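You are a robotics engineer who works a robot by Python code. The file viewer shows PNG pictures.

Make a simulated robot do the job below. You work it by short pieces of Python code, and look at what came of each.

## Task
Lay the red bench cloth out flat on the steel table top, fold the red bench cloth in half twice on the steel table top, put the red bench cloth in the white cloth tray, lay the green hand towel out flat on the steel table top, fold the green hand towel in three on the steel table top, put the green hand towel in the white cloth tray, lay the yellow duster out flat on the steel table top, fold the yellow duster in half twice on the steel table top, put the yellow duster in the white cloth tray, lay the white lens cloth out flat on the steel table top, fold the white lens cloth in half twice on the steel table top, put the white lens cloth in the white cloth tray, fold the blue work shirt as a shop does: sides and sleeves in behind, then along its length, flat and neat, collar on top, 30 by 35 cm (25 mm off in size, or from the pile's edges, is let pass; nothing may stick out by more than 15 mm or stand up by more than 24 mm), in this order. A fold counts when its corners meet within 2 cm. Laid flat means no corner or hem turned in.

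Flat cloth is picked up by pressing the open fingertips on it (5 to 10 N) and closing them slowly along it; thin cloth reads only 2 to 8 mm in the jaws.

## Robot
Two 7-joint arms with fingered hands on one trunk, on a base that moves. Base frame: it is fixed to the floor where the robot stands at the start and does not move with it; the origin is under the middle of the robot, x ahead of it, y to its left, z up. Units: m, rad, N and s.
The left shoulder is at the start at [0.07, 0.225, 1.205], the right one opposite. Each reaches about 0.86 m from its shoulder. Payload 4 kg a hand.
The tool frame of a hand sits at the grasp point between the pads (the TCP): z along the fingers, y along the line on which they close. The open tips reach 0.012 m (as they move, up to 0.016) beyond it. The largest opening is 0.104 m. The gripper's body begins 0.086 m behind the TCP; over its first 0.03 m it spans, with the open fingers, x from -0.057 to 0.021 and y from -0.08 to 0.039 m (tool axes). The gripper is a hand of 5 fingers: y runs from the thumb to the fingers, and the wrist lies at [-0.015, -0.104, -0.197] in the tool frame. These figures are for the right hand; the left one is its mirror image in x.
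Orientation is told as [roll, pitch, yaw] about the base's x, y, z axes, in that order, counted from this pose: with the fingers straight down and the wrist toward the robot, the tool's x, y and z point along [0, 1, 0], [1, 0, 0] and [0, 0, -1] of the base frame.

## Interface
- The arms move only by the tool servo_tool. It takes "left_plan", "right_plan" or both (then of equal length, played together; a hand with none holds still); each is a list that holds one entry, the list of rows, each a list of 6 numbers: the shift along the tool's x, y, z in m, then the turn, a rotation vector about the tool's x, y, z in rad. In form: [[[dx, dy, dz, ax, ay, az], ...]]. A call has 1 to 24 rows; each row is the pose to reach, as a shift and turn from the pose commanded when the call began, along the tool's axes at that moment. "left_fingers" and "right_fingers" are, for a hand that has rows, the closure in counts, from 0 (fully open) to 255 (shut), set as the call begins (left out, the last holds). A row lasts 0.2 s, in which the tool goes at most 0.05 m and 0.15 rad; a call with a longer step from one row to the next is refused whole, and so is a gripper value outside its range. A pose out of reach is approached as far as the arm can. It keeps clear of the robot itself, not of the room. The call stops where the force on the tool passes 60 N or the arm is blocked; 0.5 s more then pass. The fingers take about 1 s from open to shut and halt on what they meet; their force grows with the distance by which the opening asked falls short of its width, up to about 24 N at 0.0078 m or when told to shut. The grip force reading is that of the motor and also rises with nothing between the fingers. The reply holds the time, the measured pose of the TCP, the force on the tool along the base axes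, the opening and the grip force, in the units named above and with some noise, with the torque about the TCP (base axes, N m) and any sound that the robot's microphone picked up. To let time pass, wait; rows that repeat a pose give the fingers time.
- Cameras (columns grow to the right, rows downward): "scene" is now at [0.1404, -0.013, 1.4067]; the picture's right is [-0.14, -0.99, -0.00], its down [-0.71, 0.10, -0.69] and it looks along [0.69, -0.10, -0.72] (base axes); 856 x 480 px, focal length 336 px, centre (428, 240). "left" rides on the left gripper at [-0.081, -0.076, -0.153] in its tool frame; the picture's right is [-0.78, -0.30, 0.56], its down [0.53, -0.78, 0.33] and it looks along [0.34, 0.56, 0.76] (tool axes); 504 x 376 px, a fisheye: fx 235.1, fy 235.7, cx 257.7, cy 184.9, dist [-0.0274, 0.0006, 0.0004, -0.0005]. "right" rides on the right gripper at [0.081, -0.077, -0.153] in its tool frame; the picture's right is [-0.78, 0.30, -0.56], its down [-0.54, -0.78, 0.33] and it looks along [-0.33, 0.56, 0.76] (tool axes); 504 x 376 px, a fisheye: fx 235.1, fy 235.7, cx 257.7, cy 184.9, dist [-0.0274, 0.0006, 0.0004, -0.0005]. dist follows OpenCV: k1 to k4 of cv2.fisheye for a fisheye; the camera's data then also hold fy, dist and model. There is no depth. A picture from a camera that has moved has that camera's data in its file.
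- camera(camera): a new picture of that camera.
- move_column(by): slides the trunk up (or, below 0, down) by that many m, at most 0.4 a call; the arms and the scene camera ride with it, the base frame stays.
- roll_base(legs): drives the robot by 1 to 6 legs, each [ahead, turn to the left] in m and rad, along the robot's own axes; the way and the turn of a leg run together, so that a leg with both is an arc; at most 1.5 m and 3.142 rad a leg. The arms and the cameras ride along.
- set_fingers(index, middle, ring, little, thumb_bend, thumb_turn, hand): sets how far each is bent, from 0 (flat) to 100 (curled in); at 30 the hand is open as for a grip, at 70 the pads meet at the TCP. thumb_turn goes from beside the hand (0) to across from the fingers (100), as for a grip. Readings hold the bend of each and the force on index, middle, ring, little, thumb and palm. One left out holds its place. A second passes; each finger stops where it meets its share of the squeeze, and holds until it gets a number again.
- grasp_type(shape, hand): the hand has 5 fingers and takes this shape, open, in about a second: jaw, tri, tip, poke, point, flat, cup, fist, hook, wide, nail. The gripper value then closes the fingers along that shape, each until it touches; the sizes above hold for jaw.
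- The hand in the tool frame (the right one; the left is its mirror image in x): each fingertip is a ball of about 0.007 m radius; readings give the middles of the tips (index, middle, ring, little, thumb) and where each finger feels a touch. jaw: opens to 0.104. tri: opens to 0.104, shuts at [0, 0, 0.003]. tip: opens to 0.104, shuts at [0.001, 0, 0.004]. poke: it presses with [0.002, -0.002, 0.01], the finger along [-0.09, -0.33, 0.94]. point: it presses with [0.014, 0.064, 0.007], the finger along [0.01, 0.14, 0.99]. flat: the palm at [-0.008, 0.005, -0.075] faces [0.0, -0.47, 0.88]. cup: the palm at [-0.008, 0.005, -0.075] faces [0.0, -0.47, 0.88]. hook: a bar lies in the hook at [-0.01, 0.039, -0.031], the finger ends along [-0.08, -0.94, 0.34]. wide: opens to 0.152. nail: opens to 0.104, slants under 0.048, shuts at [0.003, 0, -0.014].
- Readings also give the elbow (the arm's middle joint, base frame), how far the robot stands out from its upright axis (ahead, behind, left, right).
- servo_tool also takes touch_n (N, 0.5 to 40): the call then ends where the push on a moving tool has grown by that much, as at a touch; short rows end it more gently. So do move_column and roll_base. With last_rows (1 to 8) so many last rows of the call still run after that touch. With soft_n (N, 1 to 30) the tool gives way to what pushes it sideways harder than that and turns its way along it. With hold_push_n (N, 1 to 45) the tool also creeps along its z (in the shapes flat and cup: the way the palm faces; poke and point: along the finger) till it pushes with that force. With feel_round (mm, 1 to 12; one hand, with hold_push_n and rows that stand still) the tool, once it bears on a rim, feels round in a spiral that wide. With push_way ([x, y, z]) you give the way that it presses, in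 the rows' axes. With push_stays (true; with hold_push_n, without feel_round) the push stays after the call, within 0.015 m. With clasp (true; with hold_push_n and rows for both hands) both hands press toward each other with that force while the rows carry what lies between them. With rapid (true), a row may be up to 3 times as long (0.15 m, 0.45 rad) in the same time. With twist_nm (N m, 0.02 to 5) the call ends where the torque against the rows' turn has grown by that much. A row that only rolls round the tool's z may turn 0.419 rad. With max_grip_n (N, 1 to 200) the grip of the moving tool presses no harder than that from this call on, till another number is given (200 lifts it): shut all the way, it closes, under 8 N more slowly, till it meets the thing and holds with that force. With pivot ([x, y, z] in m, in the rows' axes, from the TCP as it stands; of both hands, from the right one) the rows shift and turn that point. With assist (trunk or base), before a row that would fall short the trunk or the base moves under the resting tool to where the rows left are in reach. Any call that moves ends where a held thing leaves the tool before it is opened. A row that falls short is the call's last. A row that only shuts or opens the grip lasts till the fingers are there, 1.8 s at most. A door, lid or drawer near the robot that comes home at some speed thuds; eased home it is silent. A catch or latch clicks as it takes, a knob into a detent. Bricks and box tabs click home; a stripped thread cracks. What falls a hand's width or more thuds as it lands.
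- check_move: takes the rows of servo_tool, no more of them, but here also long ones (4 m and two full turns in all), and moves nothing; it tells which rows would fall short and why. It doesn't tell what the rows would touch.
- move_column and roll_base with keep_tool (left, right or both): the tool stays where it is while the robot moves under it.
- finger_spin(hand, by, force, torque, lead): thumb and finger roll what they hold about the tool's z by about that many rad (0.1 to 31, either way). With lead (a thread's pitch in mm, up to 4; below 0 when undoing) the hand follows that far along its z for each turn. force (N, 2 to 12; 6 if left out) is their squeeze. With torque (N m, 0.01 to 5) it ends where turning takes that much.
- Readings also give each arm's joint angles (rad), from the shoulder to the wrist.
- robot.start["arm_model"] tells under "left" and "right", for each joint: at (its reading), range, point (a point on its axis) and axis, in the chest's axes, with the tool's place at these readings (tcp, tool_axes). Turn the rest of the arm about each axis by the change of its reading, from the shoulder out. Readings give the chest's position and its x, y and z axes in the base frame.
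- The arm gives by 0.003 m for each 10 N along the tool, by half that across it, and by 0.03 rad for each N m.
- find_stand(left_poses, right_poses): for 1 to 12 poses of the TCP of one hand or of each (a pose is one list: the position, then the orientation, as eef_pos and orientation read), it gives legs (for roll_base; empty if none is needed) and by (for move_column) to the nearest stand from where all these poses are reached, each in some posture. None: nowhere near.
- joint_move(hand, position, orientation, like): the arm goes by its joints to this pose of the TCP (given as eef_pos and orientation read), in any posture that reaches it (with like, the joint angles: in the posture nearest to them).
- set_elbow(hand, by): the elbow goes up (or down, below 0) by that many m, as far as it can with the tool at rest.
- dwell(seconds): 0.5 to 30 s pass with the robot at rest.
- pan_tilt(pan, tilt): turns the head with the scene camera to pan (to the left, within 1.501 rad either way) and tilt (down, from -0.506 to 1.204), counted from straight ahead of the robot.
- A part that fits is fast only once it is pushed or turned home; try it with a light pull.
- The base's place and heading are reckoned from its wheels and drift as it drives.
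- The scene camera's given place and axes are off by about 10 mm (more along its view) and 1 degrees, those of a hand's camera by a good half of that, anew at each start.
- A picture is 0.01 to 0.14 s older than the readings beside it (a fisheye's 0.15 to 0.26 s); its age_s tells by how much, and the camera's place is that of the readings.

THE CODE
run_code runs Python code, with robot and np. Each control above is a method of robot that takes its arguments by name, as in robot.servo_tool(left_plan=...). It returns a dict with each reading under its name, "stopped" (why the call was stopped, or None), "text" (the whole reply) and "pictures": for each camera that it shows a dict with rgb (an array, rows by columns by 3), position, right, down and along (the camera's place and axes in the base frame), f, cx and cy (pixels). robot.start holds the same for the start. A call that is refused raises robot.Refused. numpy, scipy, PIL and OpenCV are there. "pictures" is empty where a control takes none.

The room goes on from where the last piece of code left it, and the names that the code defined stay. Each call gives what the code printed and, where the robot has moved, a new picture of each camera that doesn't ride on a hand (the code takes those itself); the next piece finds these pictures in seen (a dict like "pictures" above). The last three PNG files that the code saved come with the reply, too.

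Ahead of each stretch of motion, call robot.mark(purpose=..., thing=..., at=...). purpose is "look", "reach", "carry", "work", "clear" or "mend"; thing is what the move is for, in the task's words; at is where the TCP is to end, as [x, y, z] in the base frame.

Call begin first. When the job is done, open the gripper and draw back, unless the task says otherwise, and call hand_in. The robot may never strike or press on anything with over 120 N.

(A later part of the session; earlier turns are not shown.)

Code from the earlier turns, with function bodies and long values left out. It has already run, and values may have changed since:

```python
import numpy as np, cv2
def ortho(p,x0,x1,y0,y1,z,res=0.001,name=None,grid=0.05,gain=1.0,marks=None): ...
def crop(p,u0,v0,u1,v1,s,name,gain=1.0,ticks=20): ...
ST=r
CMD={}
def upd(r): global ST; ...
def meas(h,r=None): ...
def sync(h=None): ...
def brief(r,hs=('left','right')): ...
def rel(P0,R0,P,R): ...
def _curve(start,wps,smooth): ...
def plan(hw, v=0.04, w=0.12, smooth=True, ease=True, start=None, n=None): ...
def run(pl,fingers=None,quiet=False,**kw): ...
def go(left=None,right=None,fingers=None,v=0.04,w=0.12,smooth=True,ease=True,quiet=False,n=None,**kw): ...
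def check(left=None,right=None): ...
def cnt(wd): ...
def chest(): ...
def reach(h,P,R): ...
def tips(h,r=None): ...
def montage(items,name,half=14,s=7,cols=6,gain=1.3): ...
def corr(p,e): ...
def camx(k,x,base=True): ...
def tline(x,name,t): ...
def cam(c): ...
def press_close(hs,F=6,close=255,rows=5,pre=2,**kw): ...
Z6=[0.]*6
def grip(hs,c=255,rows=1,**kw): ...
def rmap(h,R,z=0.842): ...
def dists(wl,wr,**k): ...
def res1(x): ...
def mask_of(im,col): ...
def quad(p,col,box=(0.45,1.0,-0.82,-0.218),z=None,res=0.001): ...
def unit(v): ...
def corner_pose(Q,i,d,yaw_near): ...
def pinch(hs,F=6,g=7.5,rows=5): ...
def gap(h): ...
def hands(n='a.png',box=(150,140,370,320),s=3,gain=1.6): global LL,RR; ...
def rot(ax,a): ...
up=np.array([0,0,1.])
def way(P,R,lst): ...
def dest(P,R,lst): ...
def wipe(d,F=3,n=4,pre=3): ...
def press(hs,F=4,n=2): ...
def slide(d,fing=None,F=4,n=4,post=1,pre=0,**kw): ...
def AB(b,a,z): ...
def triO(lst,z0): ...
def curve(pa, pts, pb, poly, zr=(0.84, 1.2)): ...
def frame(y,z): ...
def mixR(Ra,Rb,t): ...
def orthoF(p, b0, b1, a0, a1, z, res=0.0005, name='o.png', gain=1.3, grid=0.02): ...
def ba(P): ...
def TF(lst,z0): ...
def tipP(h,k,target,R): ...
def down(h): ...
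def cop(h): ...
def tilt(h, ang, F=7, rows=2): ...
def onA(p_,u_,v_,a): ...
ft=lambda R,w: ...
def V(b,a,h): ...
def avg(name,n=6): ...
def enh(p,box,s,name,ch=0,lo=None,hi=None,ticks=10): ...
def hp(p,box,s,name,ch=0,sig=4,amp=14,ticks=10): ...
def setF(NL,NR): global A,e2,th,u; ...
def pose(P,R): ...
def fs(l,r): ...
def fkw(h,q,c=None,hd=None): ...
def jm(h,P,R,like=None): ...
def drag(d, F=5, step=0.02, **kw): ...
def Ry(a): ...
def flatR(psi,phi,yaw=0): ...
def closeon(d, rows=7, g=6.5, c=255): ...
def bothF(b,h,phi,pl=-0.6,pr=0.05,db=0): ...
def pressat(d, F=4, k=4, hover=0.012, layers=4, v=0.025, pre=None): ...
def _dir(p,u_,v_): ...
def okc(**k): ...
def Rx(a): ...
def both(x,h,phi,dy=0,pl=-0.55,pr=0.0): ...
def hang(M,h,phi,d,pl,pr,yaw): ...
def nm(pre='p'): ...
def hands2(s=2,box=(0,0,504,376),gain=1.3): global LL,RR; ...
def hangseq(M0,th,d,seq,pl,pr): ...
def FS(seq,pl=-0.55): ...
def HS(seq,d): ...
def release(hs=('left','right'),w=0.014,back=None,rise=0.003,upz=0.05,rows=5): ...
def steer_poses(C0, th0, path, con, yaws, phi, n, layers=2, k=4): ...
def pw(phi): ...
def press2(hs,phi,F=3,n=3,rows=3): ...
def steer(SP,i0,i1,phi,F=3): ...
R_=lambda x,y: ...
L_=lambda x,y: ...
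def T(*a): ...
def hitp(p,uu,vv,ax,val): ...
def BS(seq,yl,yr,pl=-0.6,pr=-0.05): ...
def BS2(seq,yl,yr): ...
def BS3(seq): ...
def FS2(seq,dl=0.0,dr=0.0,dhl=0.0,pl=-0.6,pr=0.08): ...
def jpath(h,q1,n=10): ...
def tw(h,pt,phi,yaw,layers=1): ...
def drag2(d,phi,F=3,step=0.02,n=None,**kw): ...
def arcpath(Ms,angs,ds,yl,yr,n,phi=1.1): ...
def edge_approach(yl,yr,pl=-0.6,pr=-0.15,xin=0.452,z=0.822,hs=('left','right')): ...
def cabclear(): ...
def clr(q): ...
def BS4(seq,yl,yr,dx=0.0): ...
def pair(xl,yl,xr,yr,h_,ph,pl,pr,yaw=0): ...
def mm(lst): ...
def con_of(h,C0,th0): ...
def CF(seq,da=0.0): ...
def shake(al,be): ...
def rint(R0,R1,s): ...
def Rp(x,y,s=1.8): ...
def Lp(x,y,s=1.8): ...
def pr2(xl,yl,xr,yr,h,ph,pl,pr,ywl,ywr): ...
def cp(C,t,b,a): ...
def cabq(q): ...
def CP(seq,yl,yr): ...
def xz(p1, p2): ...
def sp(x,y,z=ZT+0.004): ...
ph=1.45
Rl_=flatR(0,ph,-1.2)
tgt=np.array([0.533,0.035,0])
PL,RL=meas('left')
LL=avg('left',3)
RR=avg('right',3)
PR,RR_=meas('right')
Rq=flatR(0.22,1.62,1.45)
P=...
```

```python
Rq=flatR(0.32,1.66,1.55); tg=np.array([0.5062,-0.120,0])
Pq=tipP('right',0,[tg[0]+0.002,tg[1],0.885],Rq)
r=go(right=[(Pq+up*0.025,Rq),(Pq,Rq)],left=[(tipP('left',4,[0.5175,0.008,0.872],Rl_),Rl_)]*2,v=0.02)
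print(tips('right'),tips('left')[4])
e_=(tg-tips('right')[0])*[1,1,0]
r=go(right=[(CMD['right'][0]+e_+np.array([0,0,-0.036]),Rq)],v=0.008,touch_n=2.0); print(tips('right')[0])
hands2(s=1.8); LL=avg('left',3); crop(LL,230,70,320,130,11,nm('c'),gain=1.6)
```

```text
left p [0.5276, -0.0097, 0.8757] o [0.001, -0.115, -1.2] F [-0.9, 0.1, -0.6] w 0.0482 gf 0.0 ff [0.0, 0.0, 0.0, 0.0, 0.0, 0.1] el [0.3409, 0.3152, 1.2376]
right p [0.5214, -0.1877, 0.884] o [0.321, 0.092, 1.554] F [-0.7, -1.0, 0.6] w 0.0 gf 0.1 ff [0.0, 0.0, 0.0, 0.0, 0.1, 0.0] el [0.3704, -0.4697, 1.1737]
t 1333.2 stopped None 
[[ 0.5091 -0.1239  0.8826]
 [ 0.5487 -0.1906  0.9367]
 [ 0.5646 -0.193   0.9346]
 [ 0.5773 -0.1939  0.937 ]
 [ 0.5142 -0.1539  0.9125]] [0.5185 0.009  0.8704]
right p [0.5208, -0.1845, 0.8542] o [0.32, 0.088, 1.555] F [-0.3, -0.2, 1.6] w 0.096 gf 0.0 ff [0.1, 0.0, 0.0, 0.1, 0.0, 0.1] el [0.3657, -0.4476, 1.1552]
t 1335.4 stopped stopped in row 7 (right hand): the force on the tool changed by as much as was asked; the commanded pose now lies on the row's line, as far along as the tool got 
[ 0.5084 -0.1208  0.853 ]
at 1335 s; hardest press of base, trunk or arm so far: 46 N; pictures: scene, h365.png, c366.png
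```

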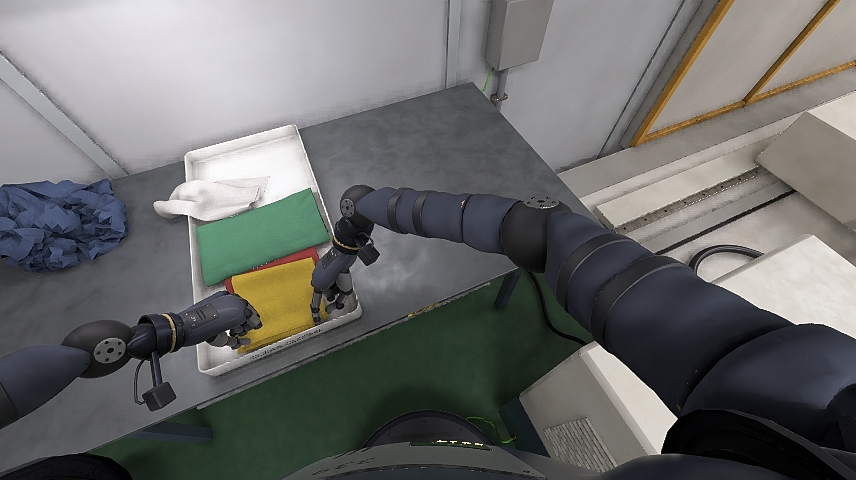

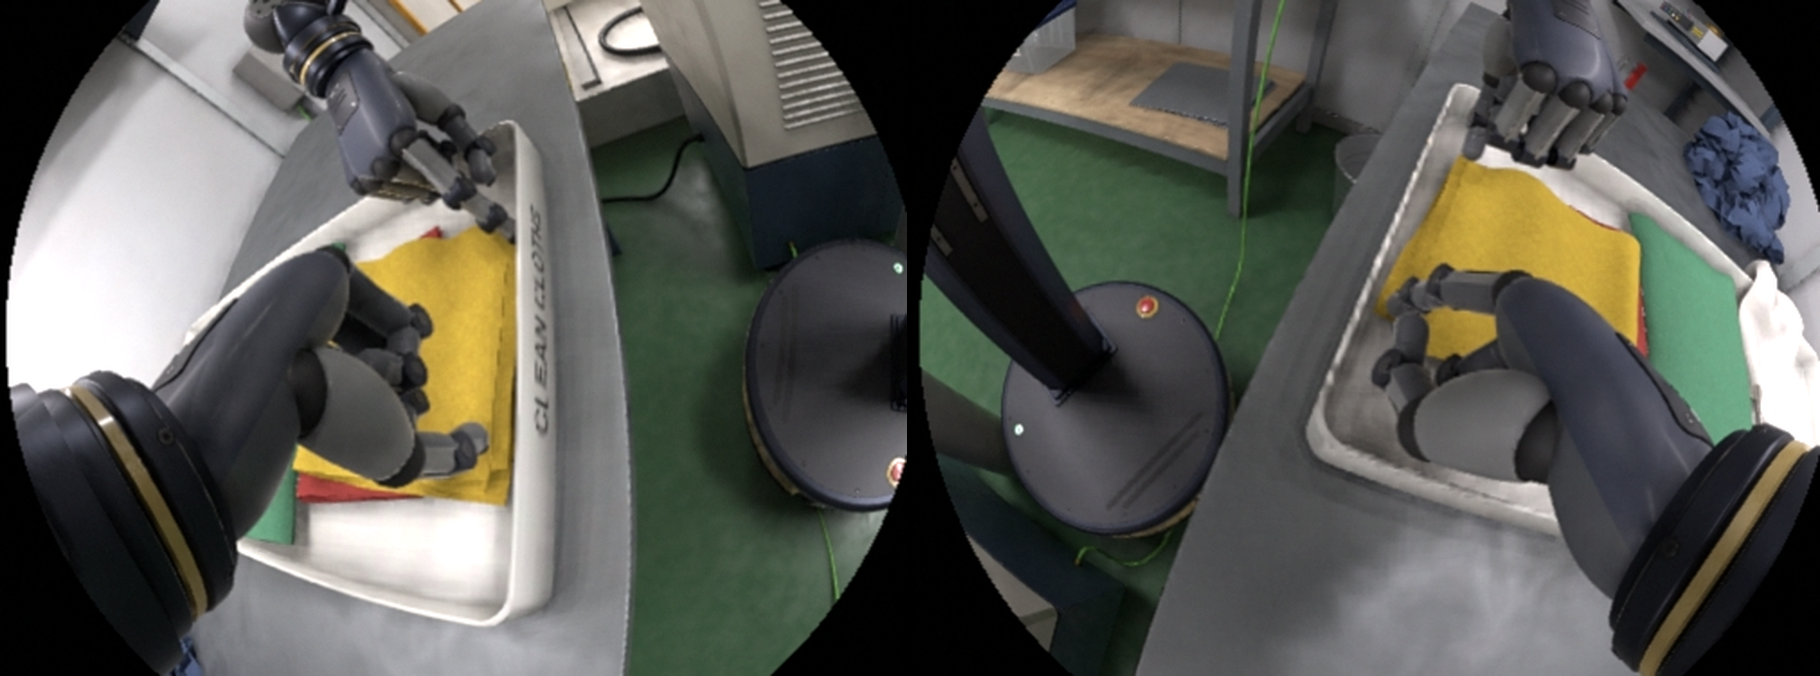

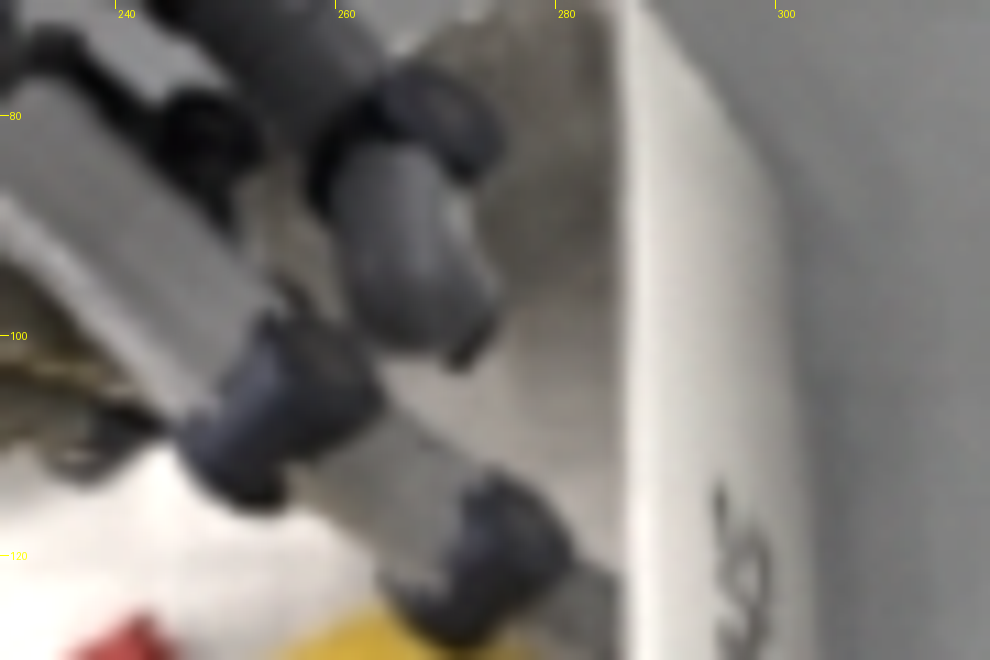

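```python
r=upd(robot.servo_tool(right_plan=[[Z6]*3],hold_push_n=3.5,push_way=list(CMD['right'][1].T@np.array([0,0,-1.0])),push_stays=True)); brief(r,['right']); sync(); print(tips('right')[0])
e_=(np.array([0.5172,0.008,0])-tips('left')[4])*[1,1,0]
r=go(left=[(CMD['left'][0]+e_+np.array([0,0,-0.016]),Rl_)],v=0.008)
press2(('left',),ph,F=2.0); print(tips('left')[4])
drag2({'left':(np.array([0.0,0.013,0]),0)},ph,F=2.0,n=5); print(tips('left')[4],tips('right')[0],ST['right_force'])
LL=avg('left',3); ortho(LL,0.495,0.60,-0.15,0.06,0.849,res=0.00018,name=nm('o'),grid=0.01,gain=1.5)
RR=avg('right',3); ortho(RR,0.49,0.60,-0.15,0.06,0.849,res=0.00018,name=nm('o'),grid=0.01,gain=2.0)
```

```text
right p [0.5207, -0.1846, 0.853] o [0.32, 0.088, 1.555] F [0.4, -0.8, 3.7] w 0.0 gf 0.1 ff [0.0, 0.0, 0.0, 0.0, 0.0, 0.1] el [0.3622, -0.45, 1.1531]
t 1336.3 stopped None 
[ 0.5083 -0.1209  0.8518]
left p [0.5239, -0.0112, 0.8638] o [0.001, -0.117, -1.201] F [-0.5, 0.2, -0.2] w 0.0482 gf 0.0 ff [0.0, 0.0, 0.1, 0.1, 0.0, 0.0] el [0.3348, 0.312, 1.2253]
t 1337.5 stopped None 
press [([0.5262, -0.0105, 0.8617], [0.0, -0.2, 1.4], [0.0, 0.0, 0.0, 0.0, 0.0, 0.0])]
[0.5171 0.0082 0.8564]
left p [0.5249, 0.002, 0.8611] o [0.001, -0.116, -1.201] F [0.3, -0.9, 1.8] w 0.0475 gf 0.0 ff [0.1, 0.0, 0.0, 0.1, 0.1, 0.1] el [0.3339, 0.3148, 1.2344]
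t 1339.6 stopped None 
[0.5154 0.0196 0.8556] [ 0.5093 -0.1203  0.8535] [-0.6, -0.4, 4.2]
at 1340 s; hardest press of base, trunk or arm so far: 46 N; pictures: scene, o367.png, o368.png
```

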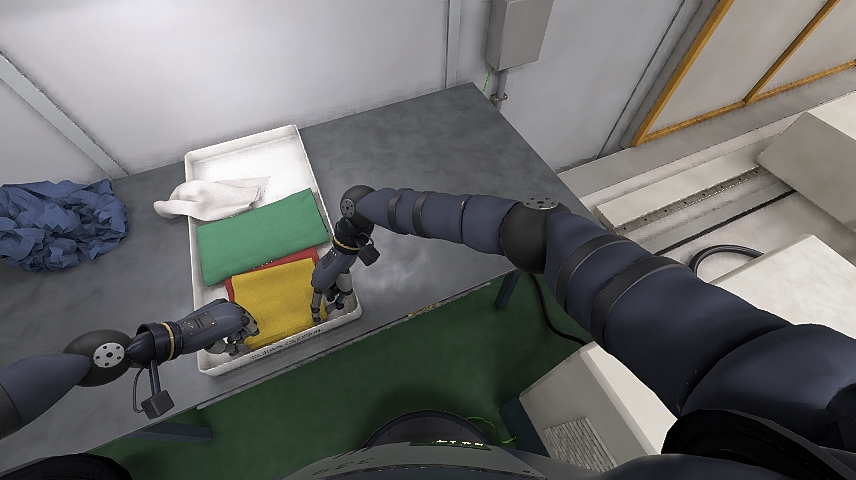

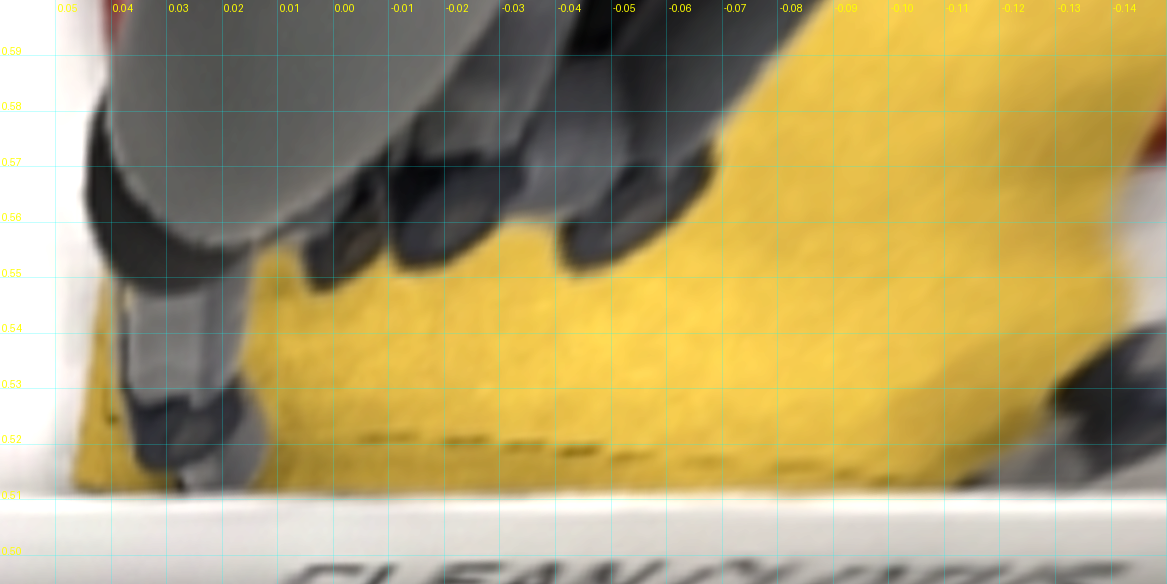

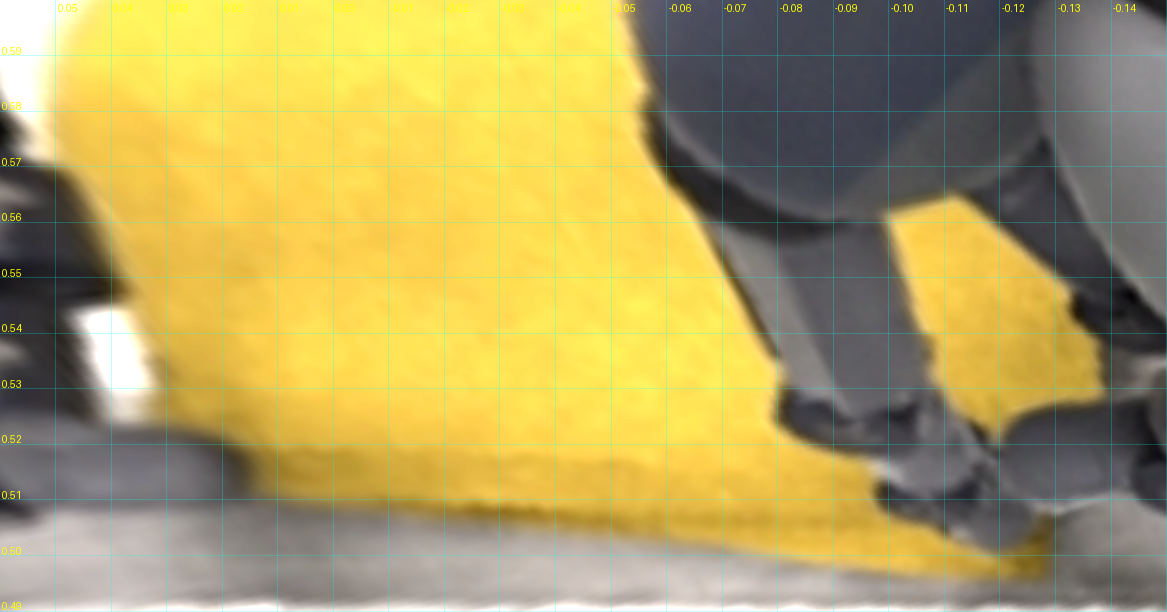

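```python
drag2({'left':(np.array([0.002,0.009,0]),0)},ph,F=2.0,n=4); print(tips('left')[4],tips('right')[0],ST['right_force'])
PL,RL=meas('left')
r=go(left=[(PL+up*0.012,RL),(PL+np.array([0.03,0.022,0.04]),RL)],v=0.012)
LL=avg('left',3); ortho(LL,0.495,0.60,-0.15,0.07,0.849,res=0.00018,name=nm('o'),grid=0.01,gain=1.4)
RR=avg('right',3); ortho(RR,0.49,0.60,-0.15,0.07,0.849,res=0.00018,name=nm('o'),grid=0.01,gain=1.7)
```

```text
left p [0.5272, 0.0116, 0.8594] o [0.001, -0.116, -1.201] F [-0.1, 0.2, -0.4] w 0.0484 gf 0.0 ff [0.0, 0.0, 0.0, 0.1, 0.0, 0.0] el [0.3317, 0.3178, 1.2352]
t 1340.7 stopped None 
[0.5181 0.0299 0.8542] [ 0.5081 -0.1215  0.8531] [0.5, -0.4, 2.2]
left p [0.5559, 0.0354, 0.8997] o [0.001, -0.116, -1.201] F [0.1, -0.5, 1.1] w 0.0485 gf 0.0 ff [0.0, 0.0, 0.0, 0.0, 0.1, 0.1] el [0.3413, 0.3214, 1.2723]
t 1342.6 stopped None
at 1343 s; hardest press of base, trunk or arm so far: 46 N; pictures: scene, o369.png, o370.png
```

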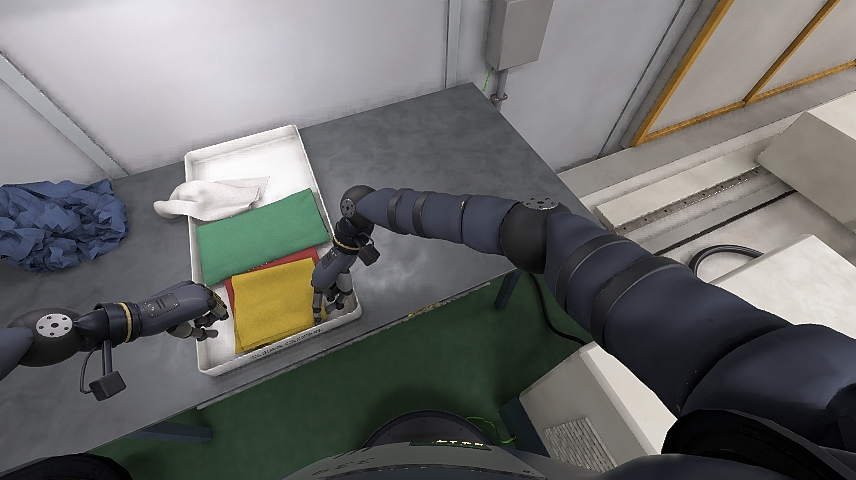

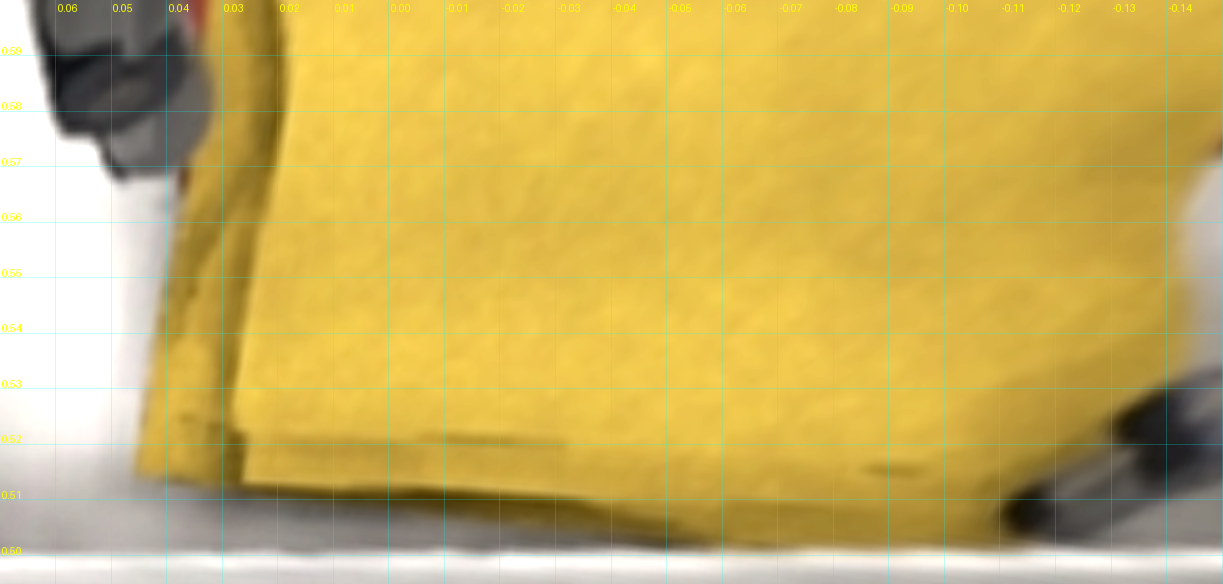

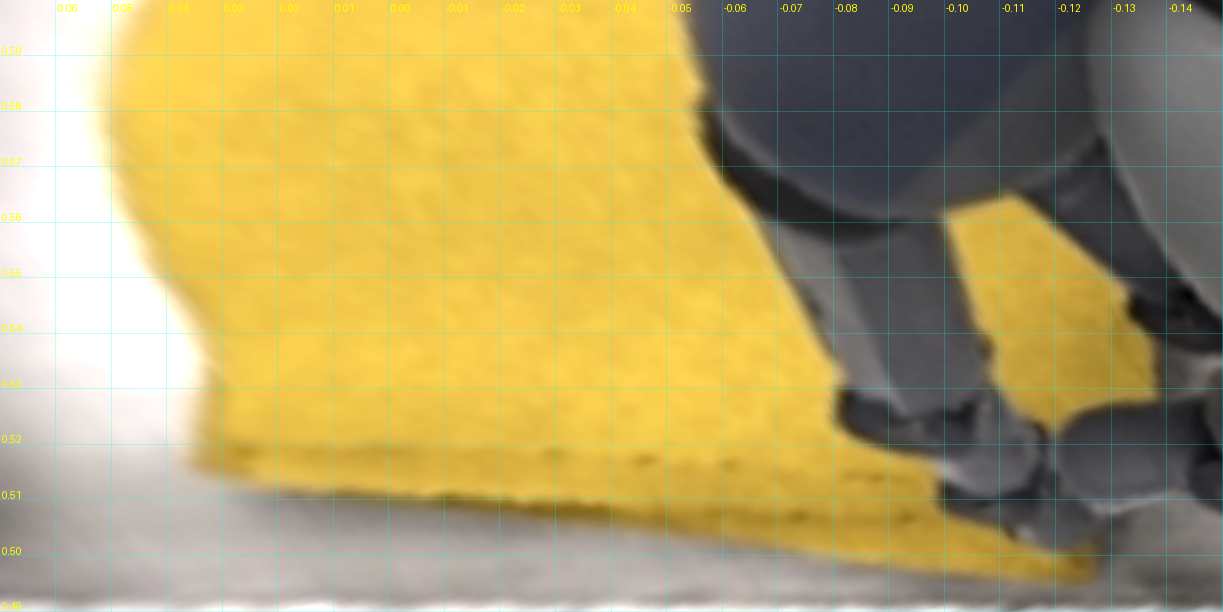

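```python
PR,RR_=meas('right')
Rq2=flatR(0.15,1.35,1.57)
Pq=tipP('right',0,[0.528,-0.160,0.858],Rq2)
print([(Pq+Rq2@np.array(t)).round(3) for t in ST['right_fingertips']], 'spans',[(Pq+Rq2@np.array(c)).round(3) for c in ([0,-0.052,-0.05],[0,-0.052,-0.09],[-0.02,0.04,-0.012],[0,0.0,-0.025])])
for ph_ in (1.5,1.62):
    R_t=flatR(0.15,ph_,1.57); P=tipP('right',0,[0.528,-0.156,0.853],R_t); print(ph_,[(P+R_t@np.array(t)).round(3) for t in ST['right_fingertips']],[(P+R_t@np.array(c)).round(3) for c in ([0,-0.052,-0.07],[-0.02,0.035,-0.02],[0,0.0,-0.03])])
```

```text
[array([ 0.528, -0.16 ,  0.858]), array([ 0.559, -0.241,  0.896]), array([ 0.575, -0.243,  0.896]), array([ 0.587, -0.244,  0.9  ]), array([ 0.528, -0.197,  0.878])] spans [array([ 0.549, -0.283,  0.88 ]), array([ 0.554, -0.291,  0.918]), array([ 0.563, -0.184,  0.86 ]), array([ 0.545, -0.227,  0.867])]
1.5 [array([ 0.528, -0.156,  0.853]), array([ 0.559, -0.23 ,  0.903]), array([ 0.575, -0.232,  0.903]), array([ 0.587, -0.233,  0.907]), array([ 0.528, -0.19 ,  0.879])] [array([ 0.551, -0.276,  0.912]), array([ 0.564, -0.185,  0.866]), array([ 0.546, -0.221,  0.877])]
1.62 [array([ 0.528, -0.156,  0.853]), array([ 0.559, -0.224,  0.911]), array([ 0.575, -0.225,  0.912]), array([ 0.587, -0.226,  0.916]), array([ 0.528, -0.187,  0.883])] [array([ 0.551, -0.268,  0.926]), array([ 0.564, -0.183,  0.87 ]), array([ 0.546, -0.218,  0.884])]
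at 1343 s; hardest press of base, trunk or arm so far: 46 N; pictures: none, as the robot has not moved
```

```python
r=go(right=[(PR+np.array([0.004,0,0.03]),RR_),(np.array([0.545,-0.15,0.935]),flatR(0.05,1.45,1.35))],v=0.02,quiet=True)
r=upd(robot.grasp_type(shape='tri',hand='right')); r=upd(robot.set_fingers(index=100,middle=100,thumb_bend=60,hand='right')); sync(); print(ST['right_fingertips'])
ph2=1.36; Rq=flatR(0,ph2,1.35)
r=go(right=[(tipP('right',4,[0.529,-0.158,0.875],Rq),Rq)],v=0.02); print(tips('right')[4])
hands2(s=1.8)
```

```text
[[0.0114, 0.0398, 0.0072], [-0.0104, 0.0445, 0.0047], [-0.0249, -0.008, -0.0553], [-0.0371, -0.0078, -0.0633], [0.0041, -0.0331, 0.0056]]
right p [0.5415, -0.1298, 0.8877] o [0.0, -0.213, 1.342] F [0.0, 0.1, 0.4] w 0.0193 gf 0.0 ff [0.0, 0.0, 0.0, 0.1, 0.0, 0.0] el [0.3363, -0.5089, 1.1353]
t 1348.4 stopped None 
[ 0.5321 -0.149   0.8794]
at 1348 s; hardest press of base, trunk or arm so far: 46 N; pictures: scene, h371.png
```

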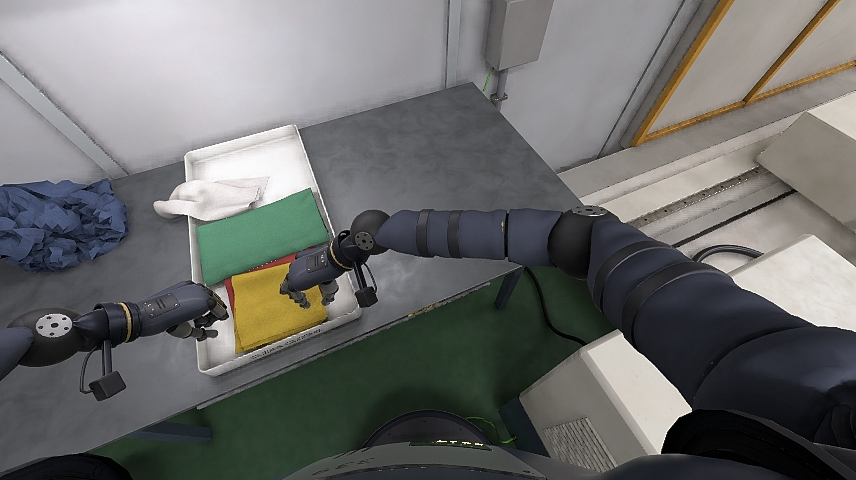

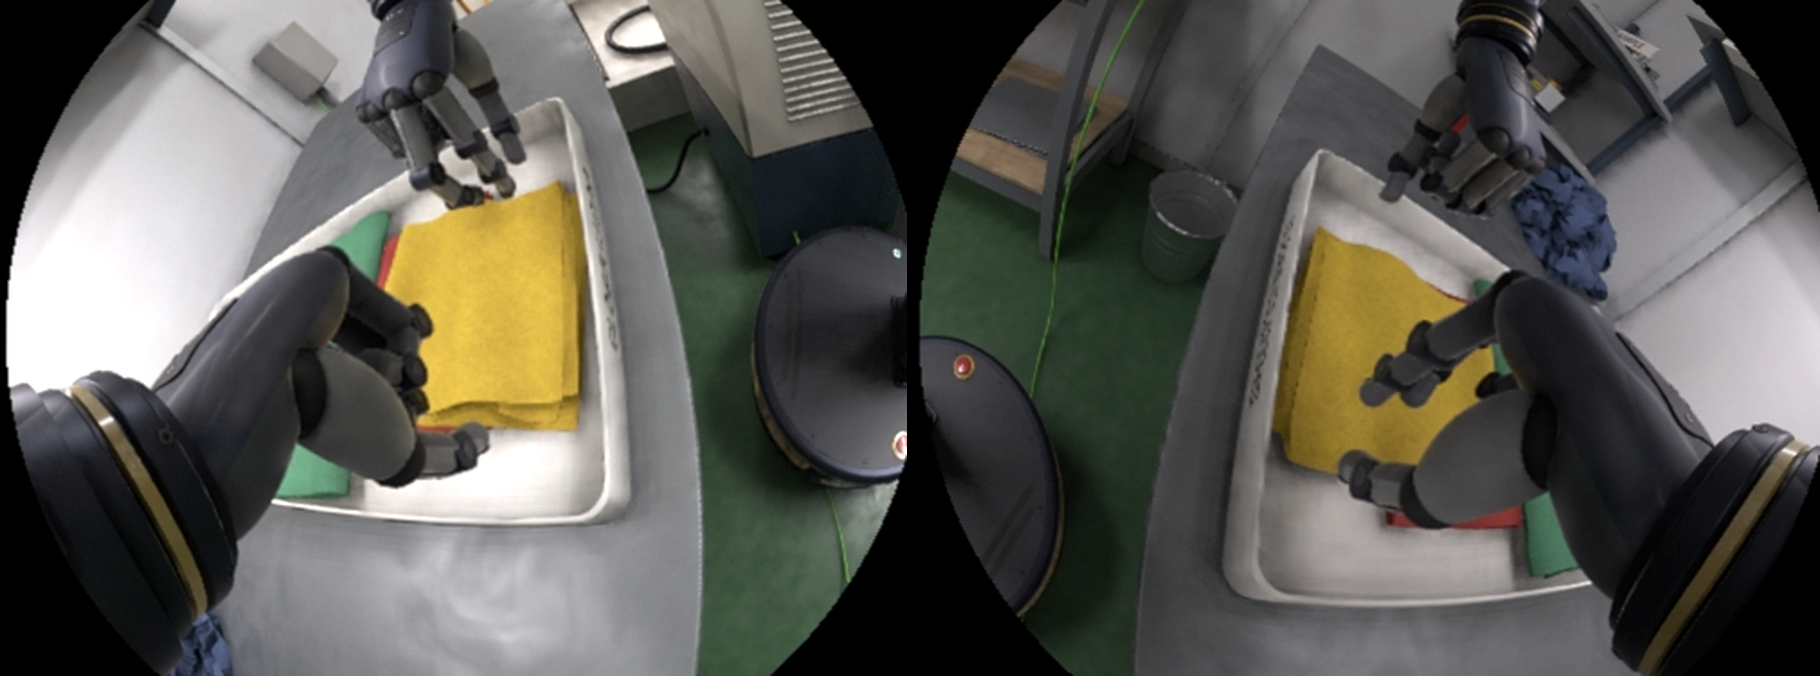

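```python
r=upd(robot.dwell(seconds=2.0)); sync(); print(ST['right_fingertips'],ST['right_bend'])
hands2(s=1.8); T(Lp(560,181),Rp(1286,460)); T(Lp(576,195),Rp(1274,433))
ortho(LL,0.49,0.60,-0.17,0.07,0.849,res=0.00018,name=nm('o'),grid=0.01,gain=1.4)
```

```text
[[0.0057, -0.0007, 0.0009], [-0.0096, -0.0028, -0.0119], [-0.0249, -0.008, -0.0553], [-0.0371, -0.0078, -0.0633], [0.0048, -0.0221, 0.0037]] [73.0, 77.0, 95.0, 96.0, 60.0, 98.0]
[ 0.5137 -0.141   0.845 ] [0.0001, 0.0001]
[ 0.5064 -0.1265  0.8396] [0.0017, 0.0017]
at 1350 s; hardest press of base, trunk or arm so far: 46 N; pictures: scene, h372.png, o373.png
```

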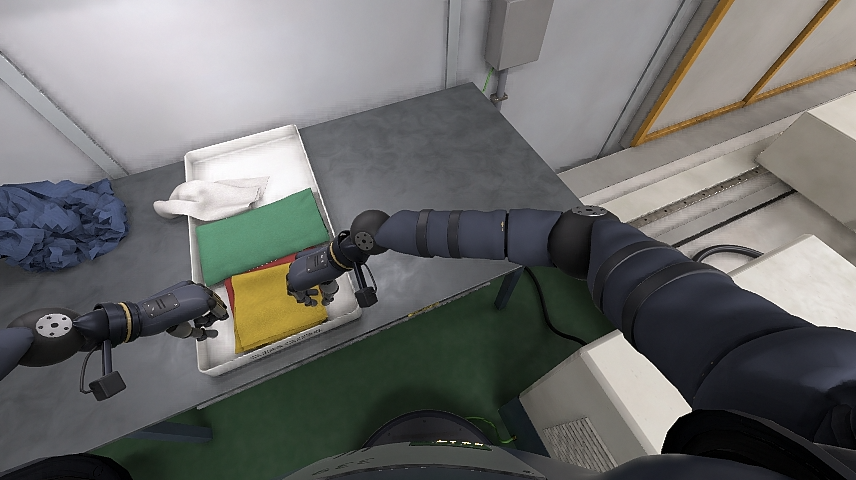

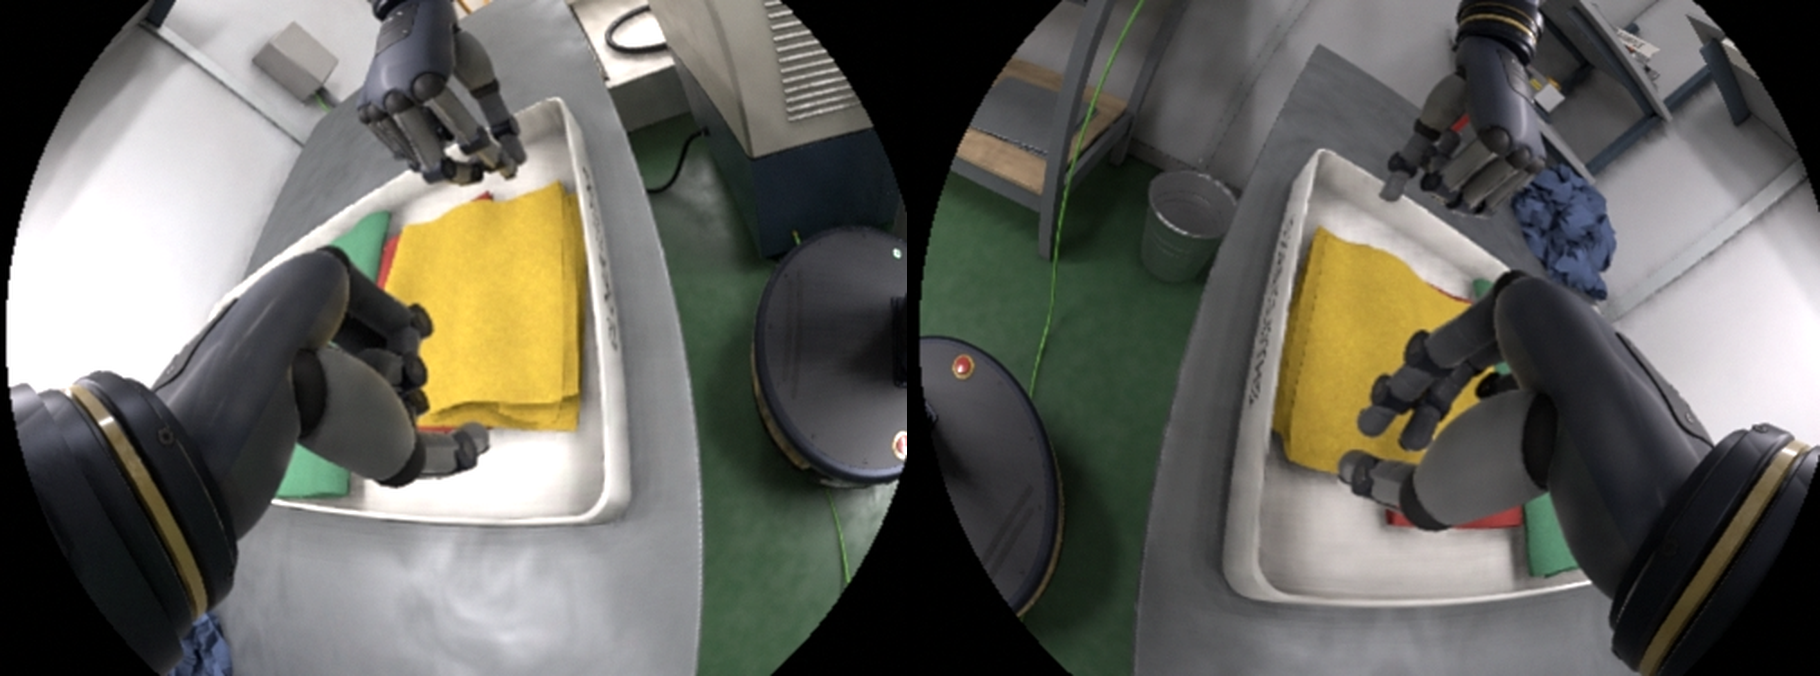

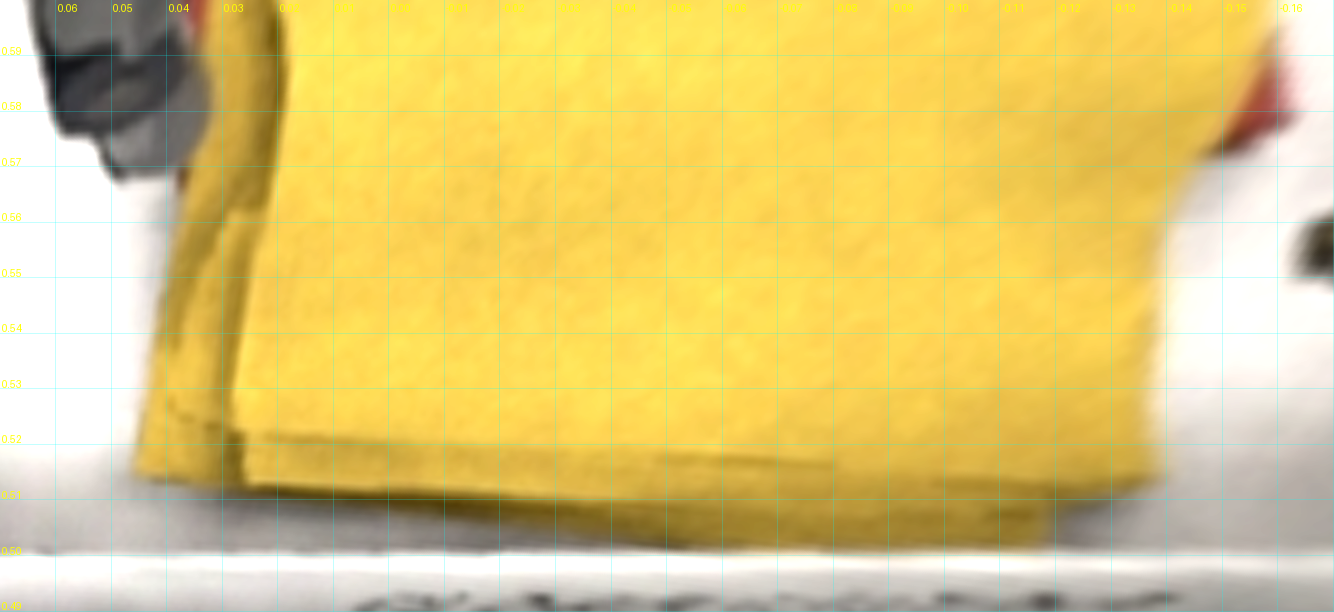

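```python
LL=avg('left',5); crop(LL,215,200,335,260,10,nm('c'),gain=1.5); print(LL['position'],tips('left')[4])
S=avg('scene',4); crop(S,215,270,275,360,10,nm('c'),gain=1.3)
```

```text
[0.4369 0.1035 1.0446] [0.5462 0.0553 0.8941]
at 1350 s; hardest press of base, trunk or arm so far: 46 N; pictures: c374.png, c375.png
```

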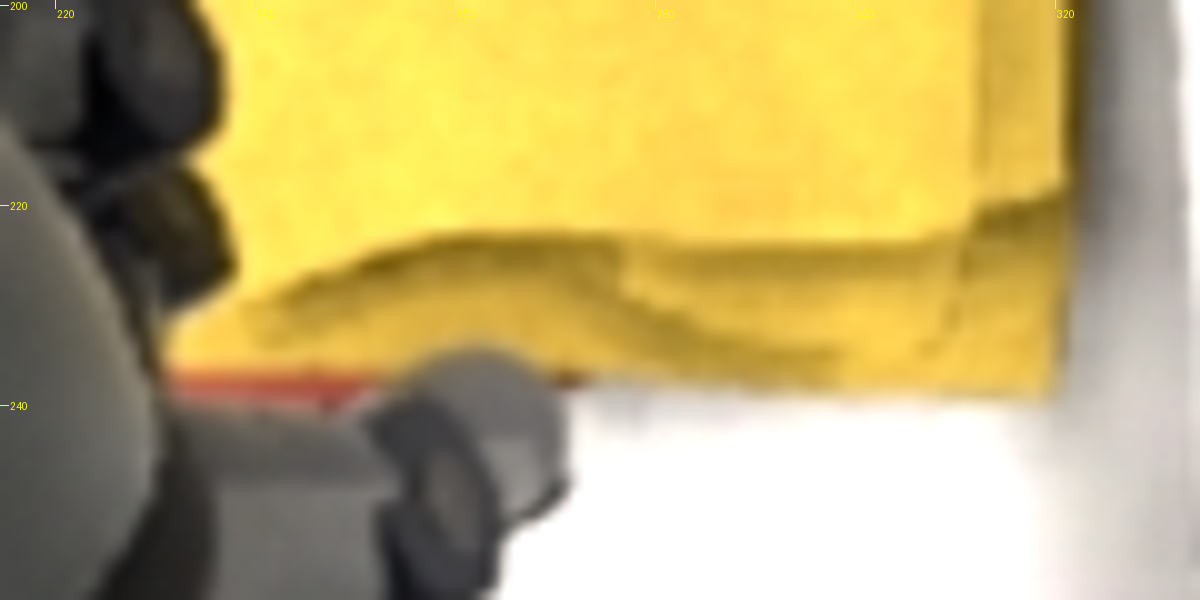

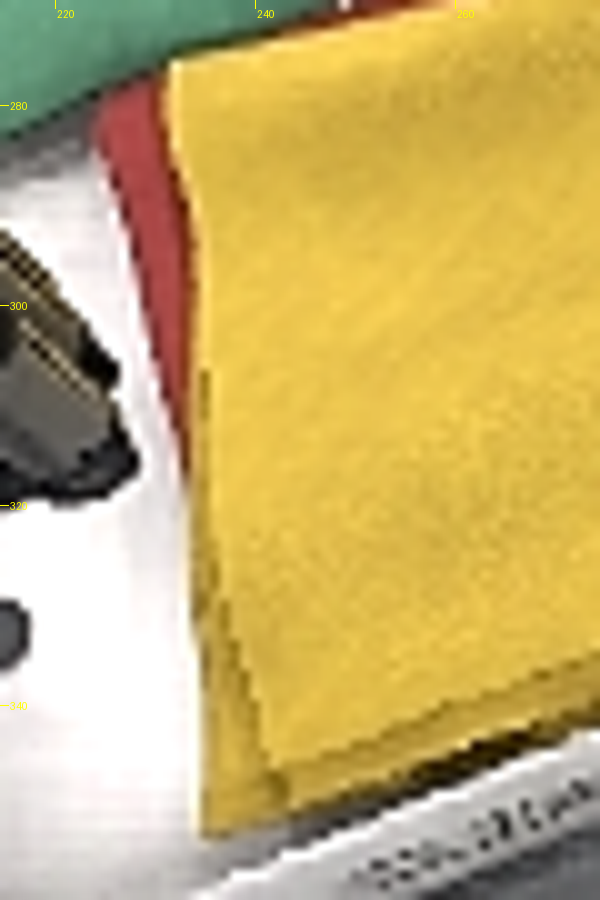

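```python
import inspect
p=avg('scene',3)
crop(p,0,0,856,480,2,nm('c'),gain=1.0)
print(ST['left_joint angles'],ST['right_joint angles'])
print(chest())
print([k for k in ST.keys()])
```

```text
[-0.695, 1.421, -0.042, 1.925, 2.039, -0.344, -1.164] [0.974, 0.072, -1.621, 1.311, 1.539, -0.59, -0.712]
(array([ 0.0971, -0.1732,  1.3247]), -0.36)
['stopped', 'text', 't', 'left_eef_pos', 'left_orientation', 'left_force', 'left_mean force', 'left_ft_torque', 'left_gripper_width', 'left_gripper_force', 'left_shape', 'left_bend', 'left_finger forces', 'left_fingertips', 'left_joint angles', 'left_elbow', 'right_eef_pos', 'right_orientation', 'right_force', 'right_mean force', 'right_ft_torque', 'right_gripper_width', 'right_gripper_force', 'right_shape', 'right_bend', 'right_finger forces', 'right_fingertips', 'right_joint angles', 'right_elbow', 'trunk travel left (down, up)', 'robot x, y, heading', 'stands out', 'chest position', 'chest axes', 'head pan, tilt', 'hardest press of base, trunk or arm so far', 'stops so far', 'pictures']
at 1350 s; hardest press of base, trunk or arm so far: 46 N; pictures: c376.png
```

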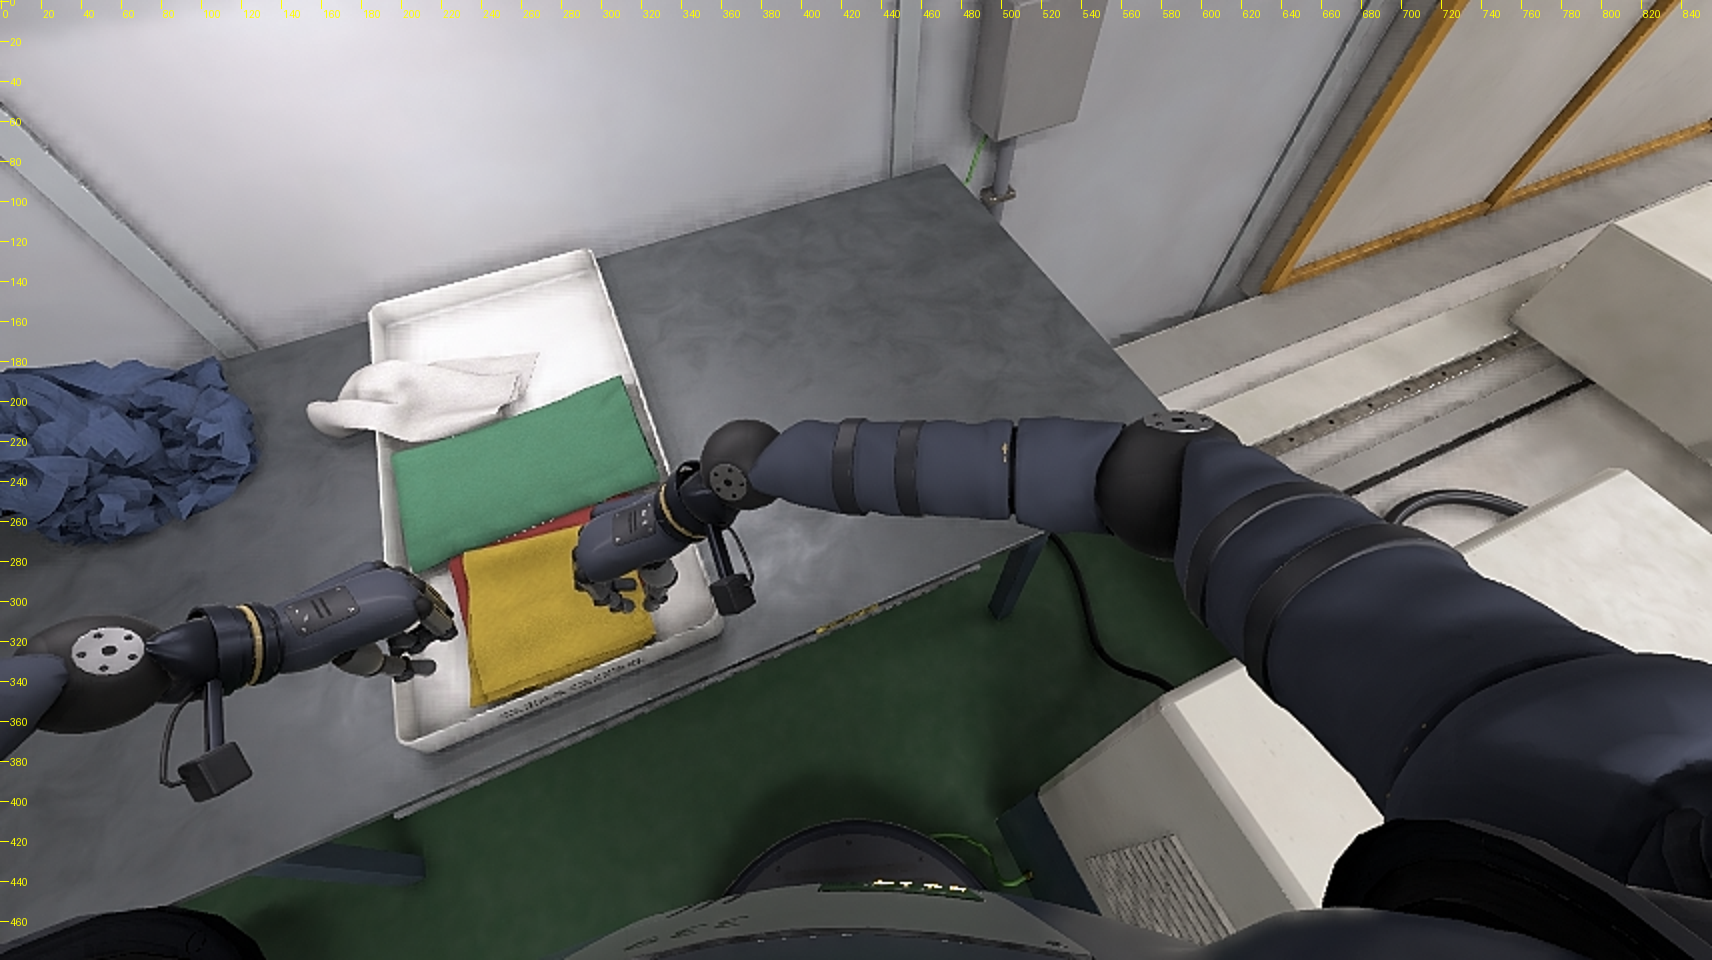

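```python
hands2(s=1.8,gain=1.1)
p=avg('scene',4)
crop(p,140,150,300,240,8,nm('c'),gain=0.9)
crop(p,210,290,350,370,9,nm('c'),gain=1.1)
```

```text
at 1350 s; hardest press of base, trunk or arm so far: 46 N; pictures: h377.png, c378.png, c379.png
```

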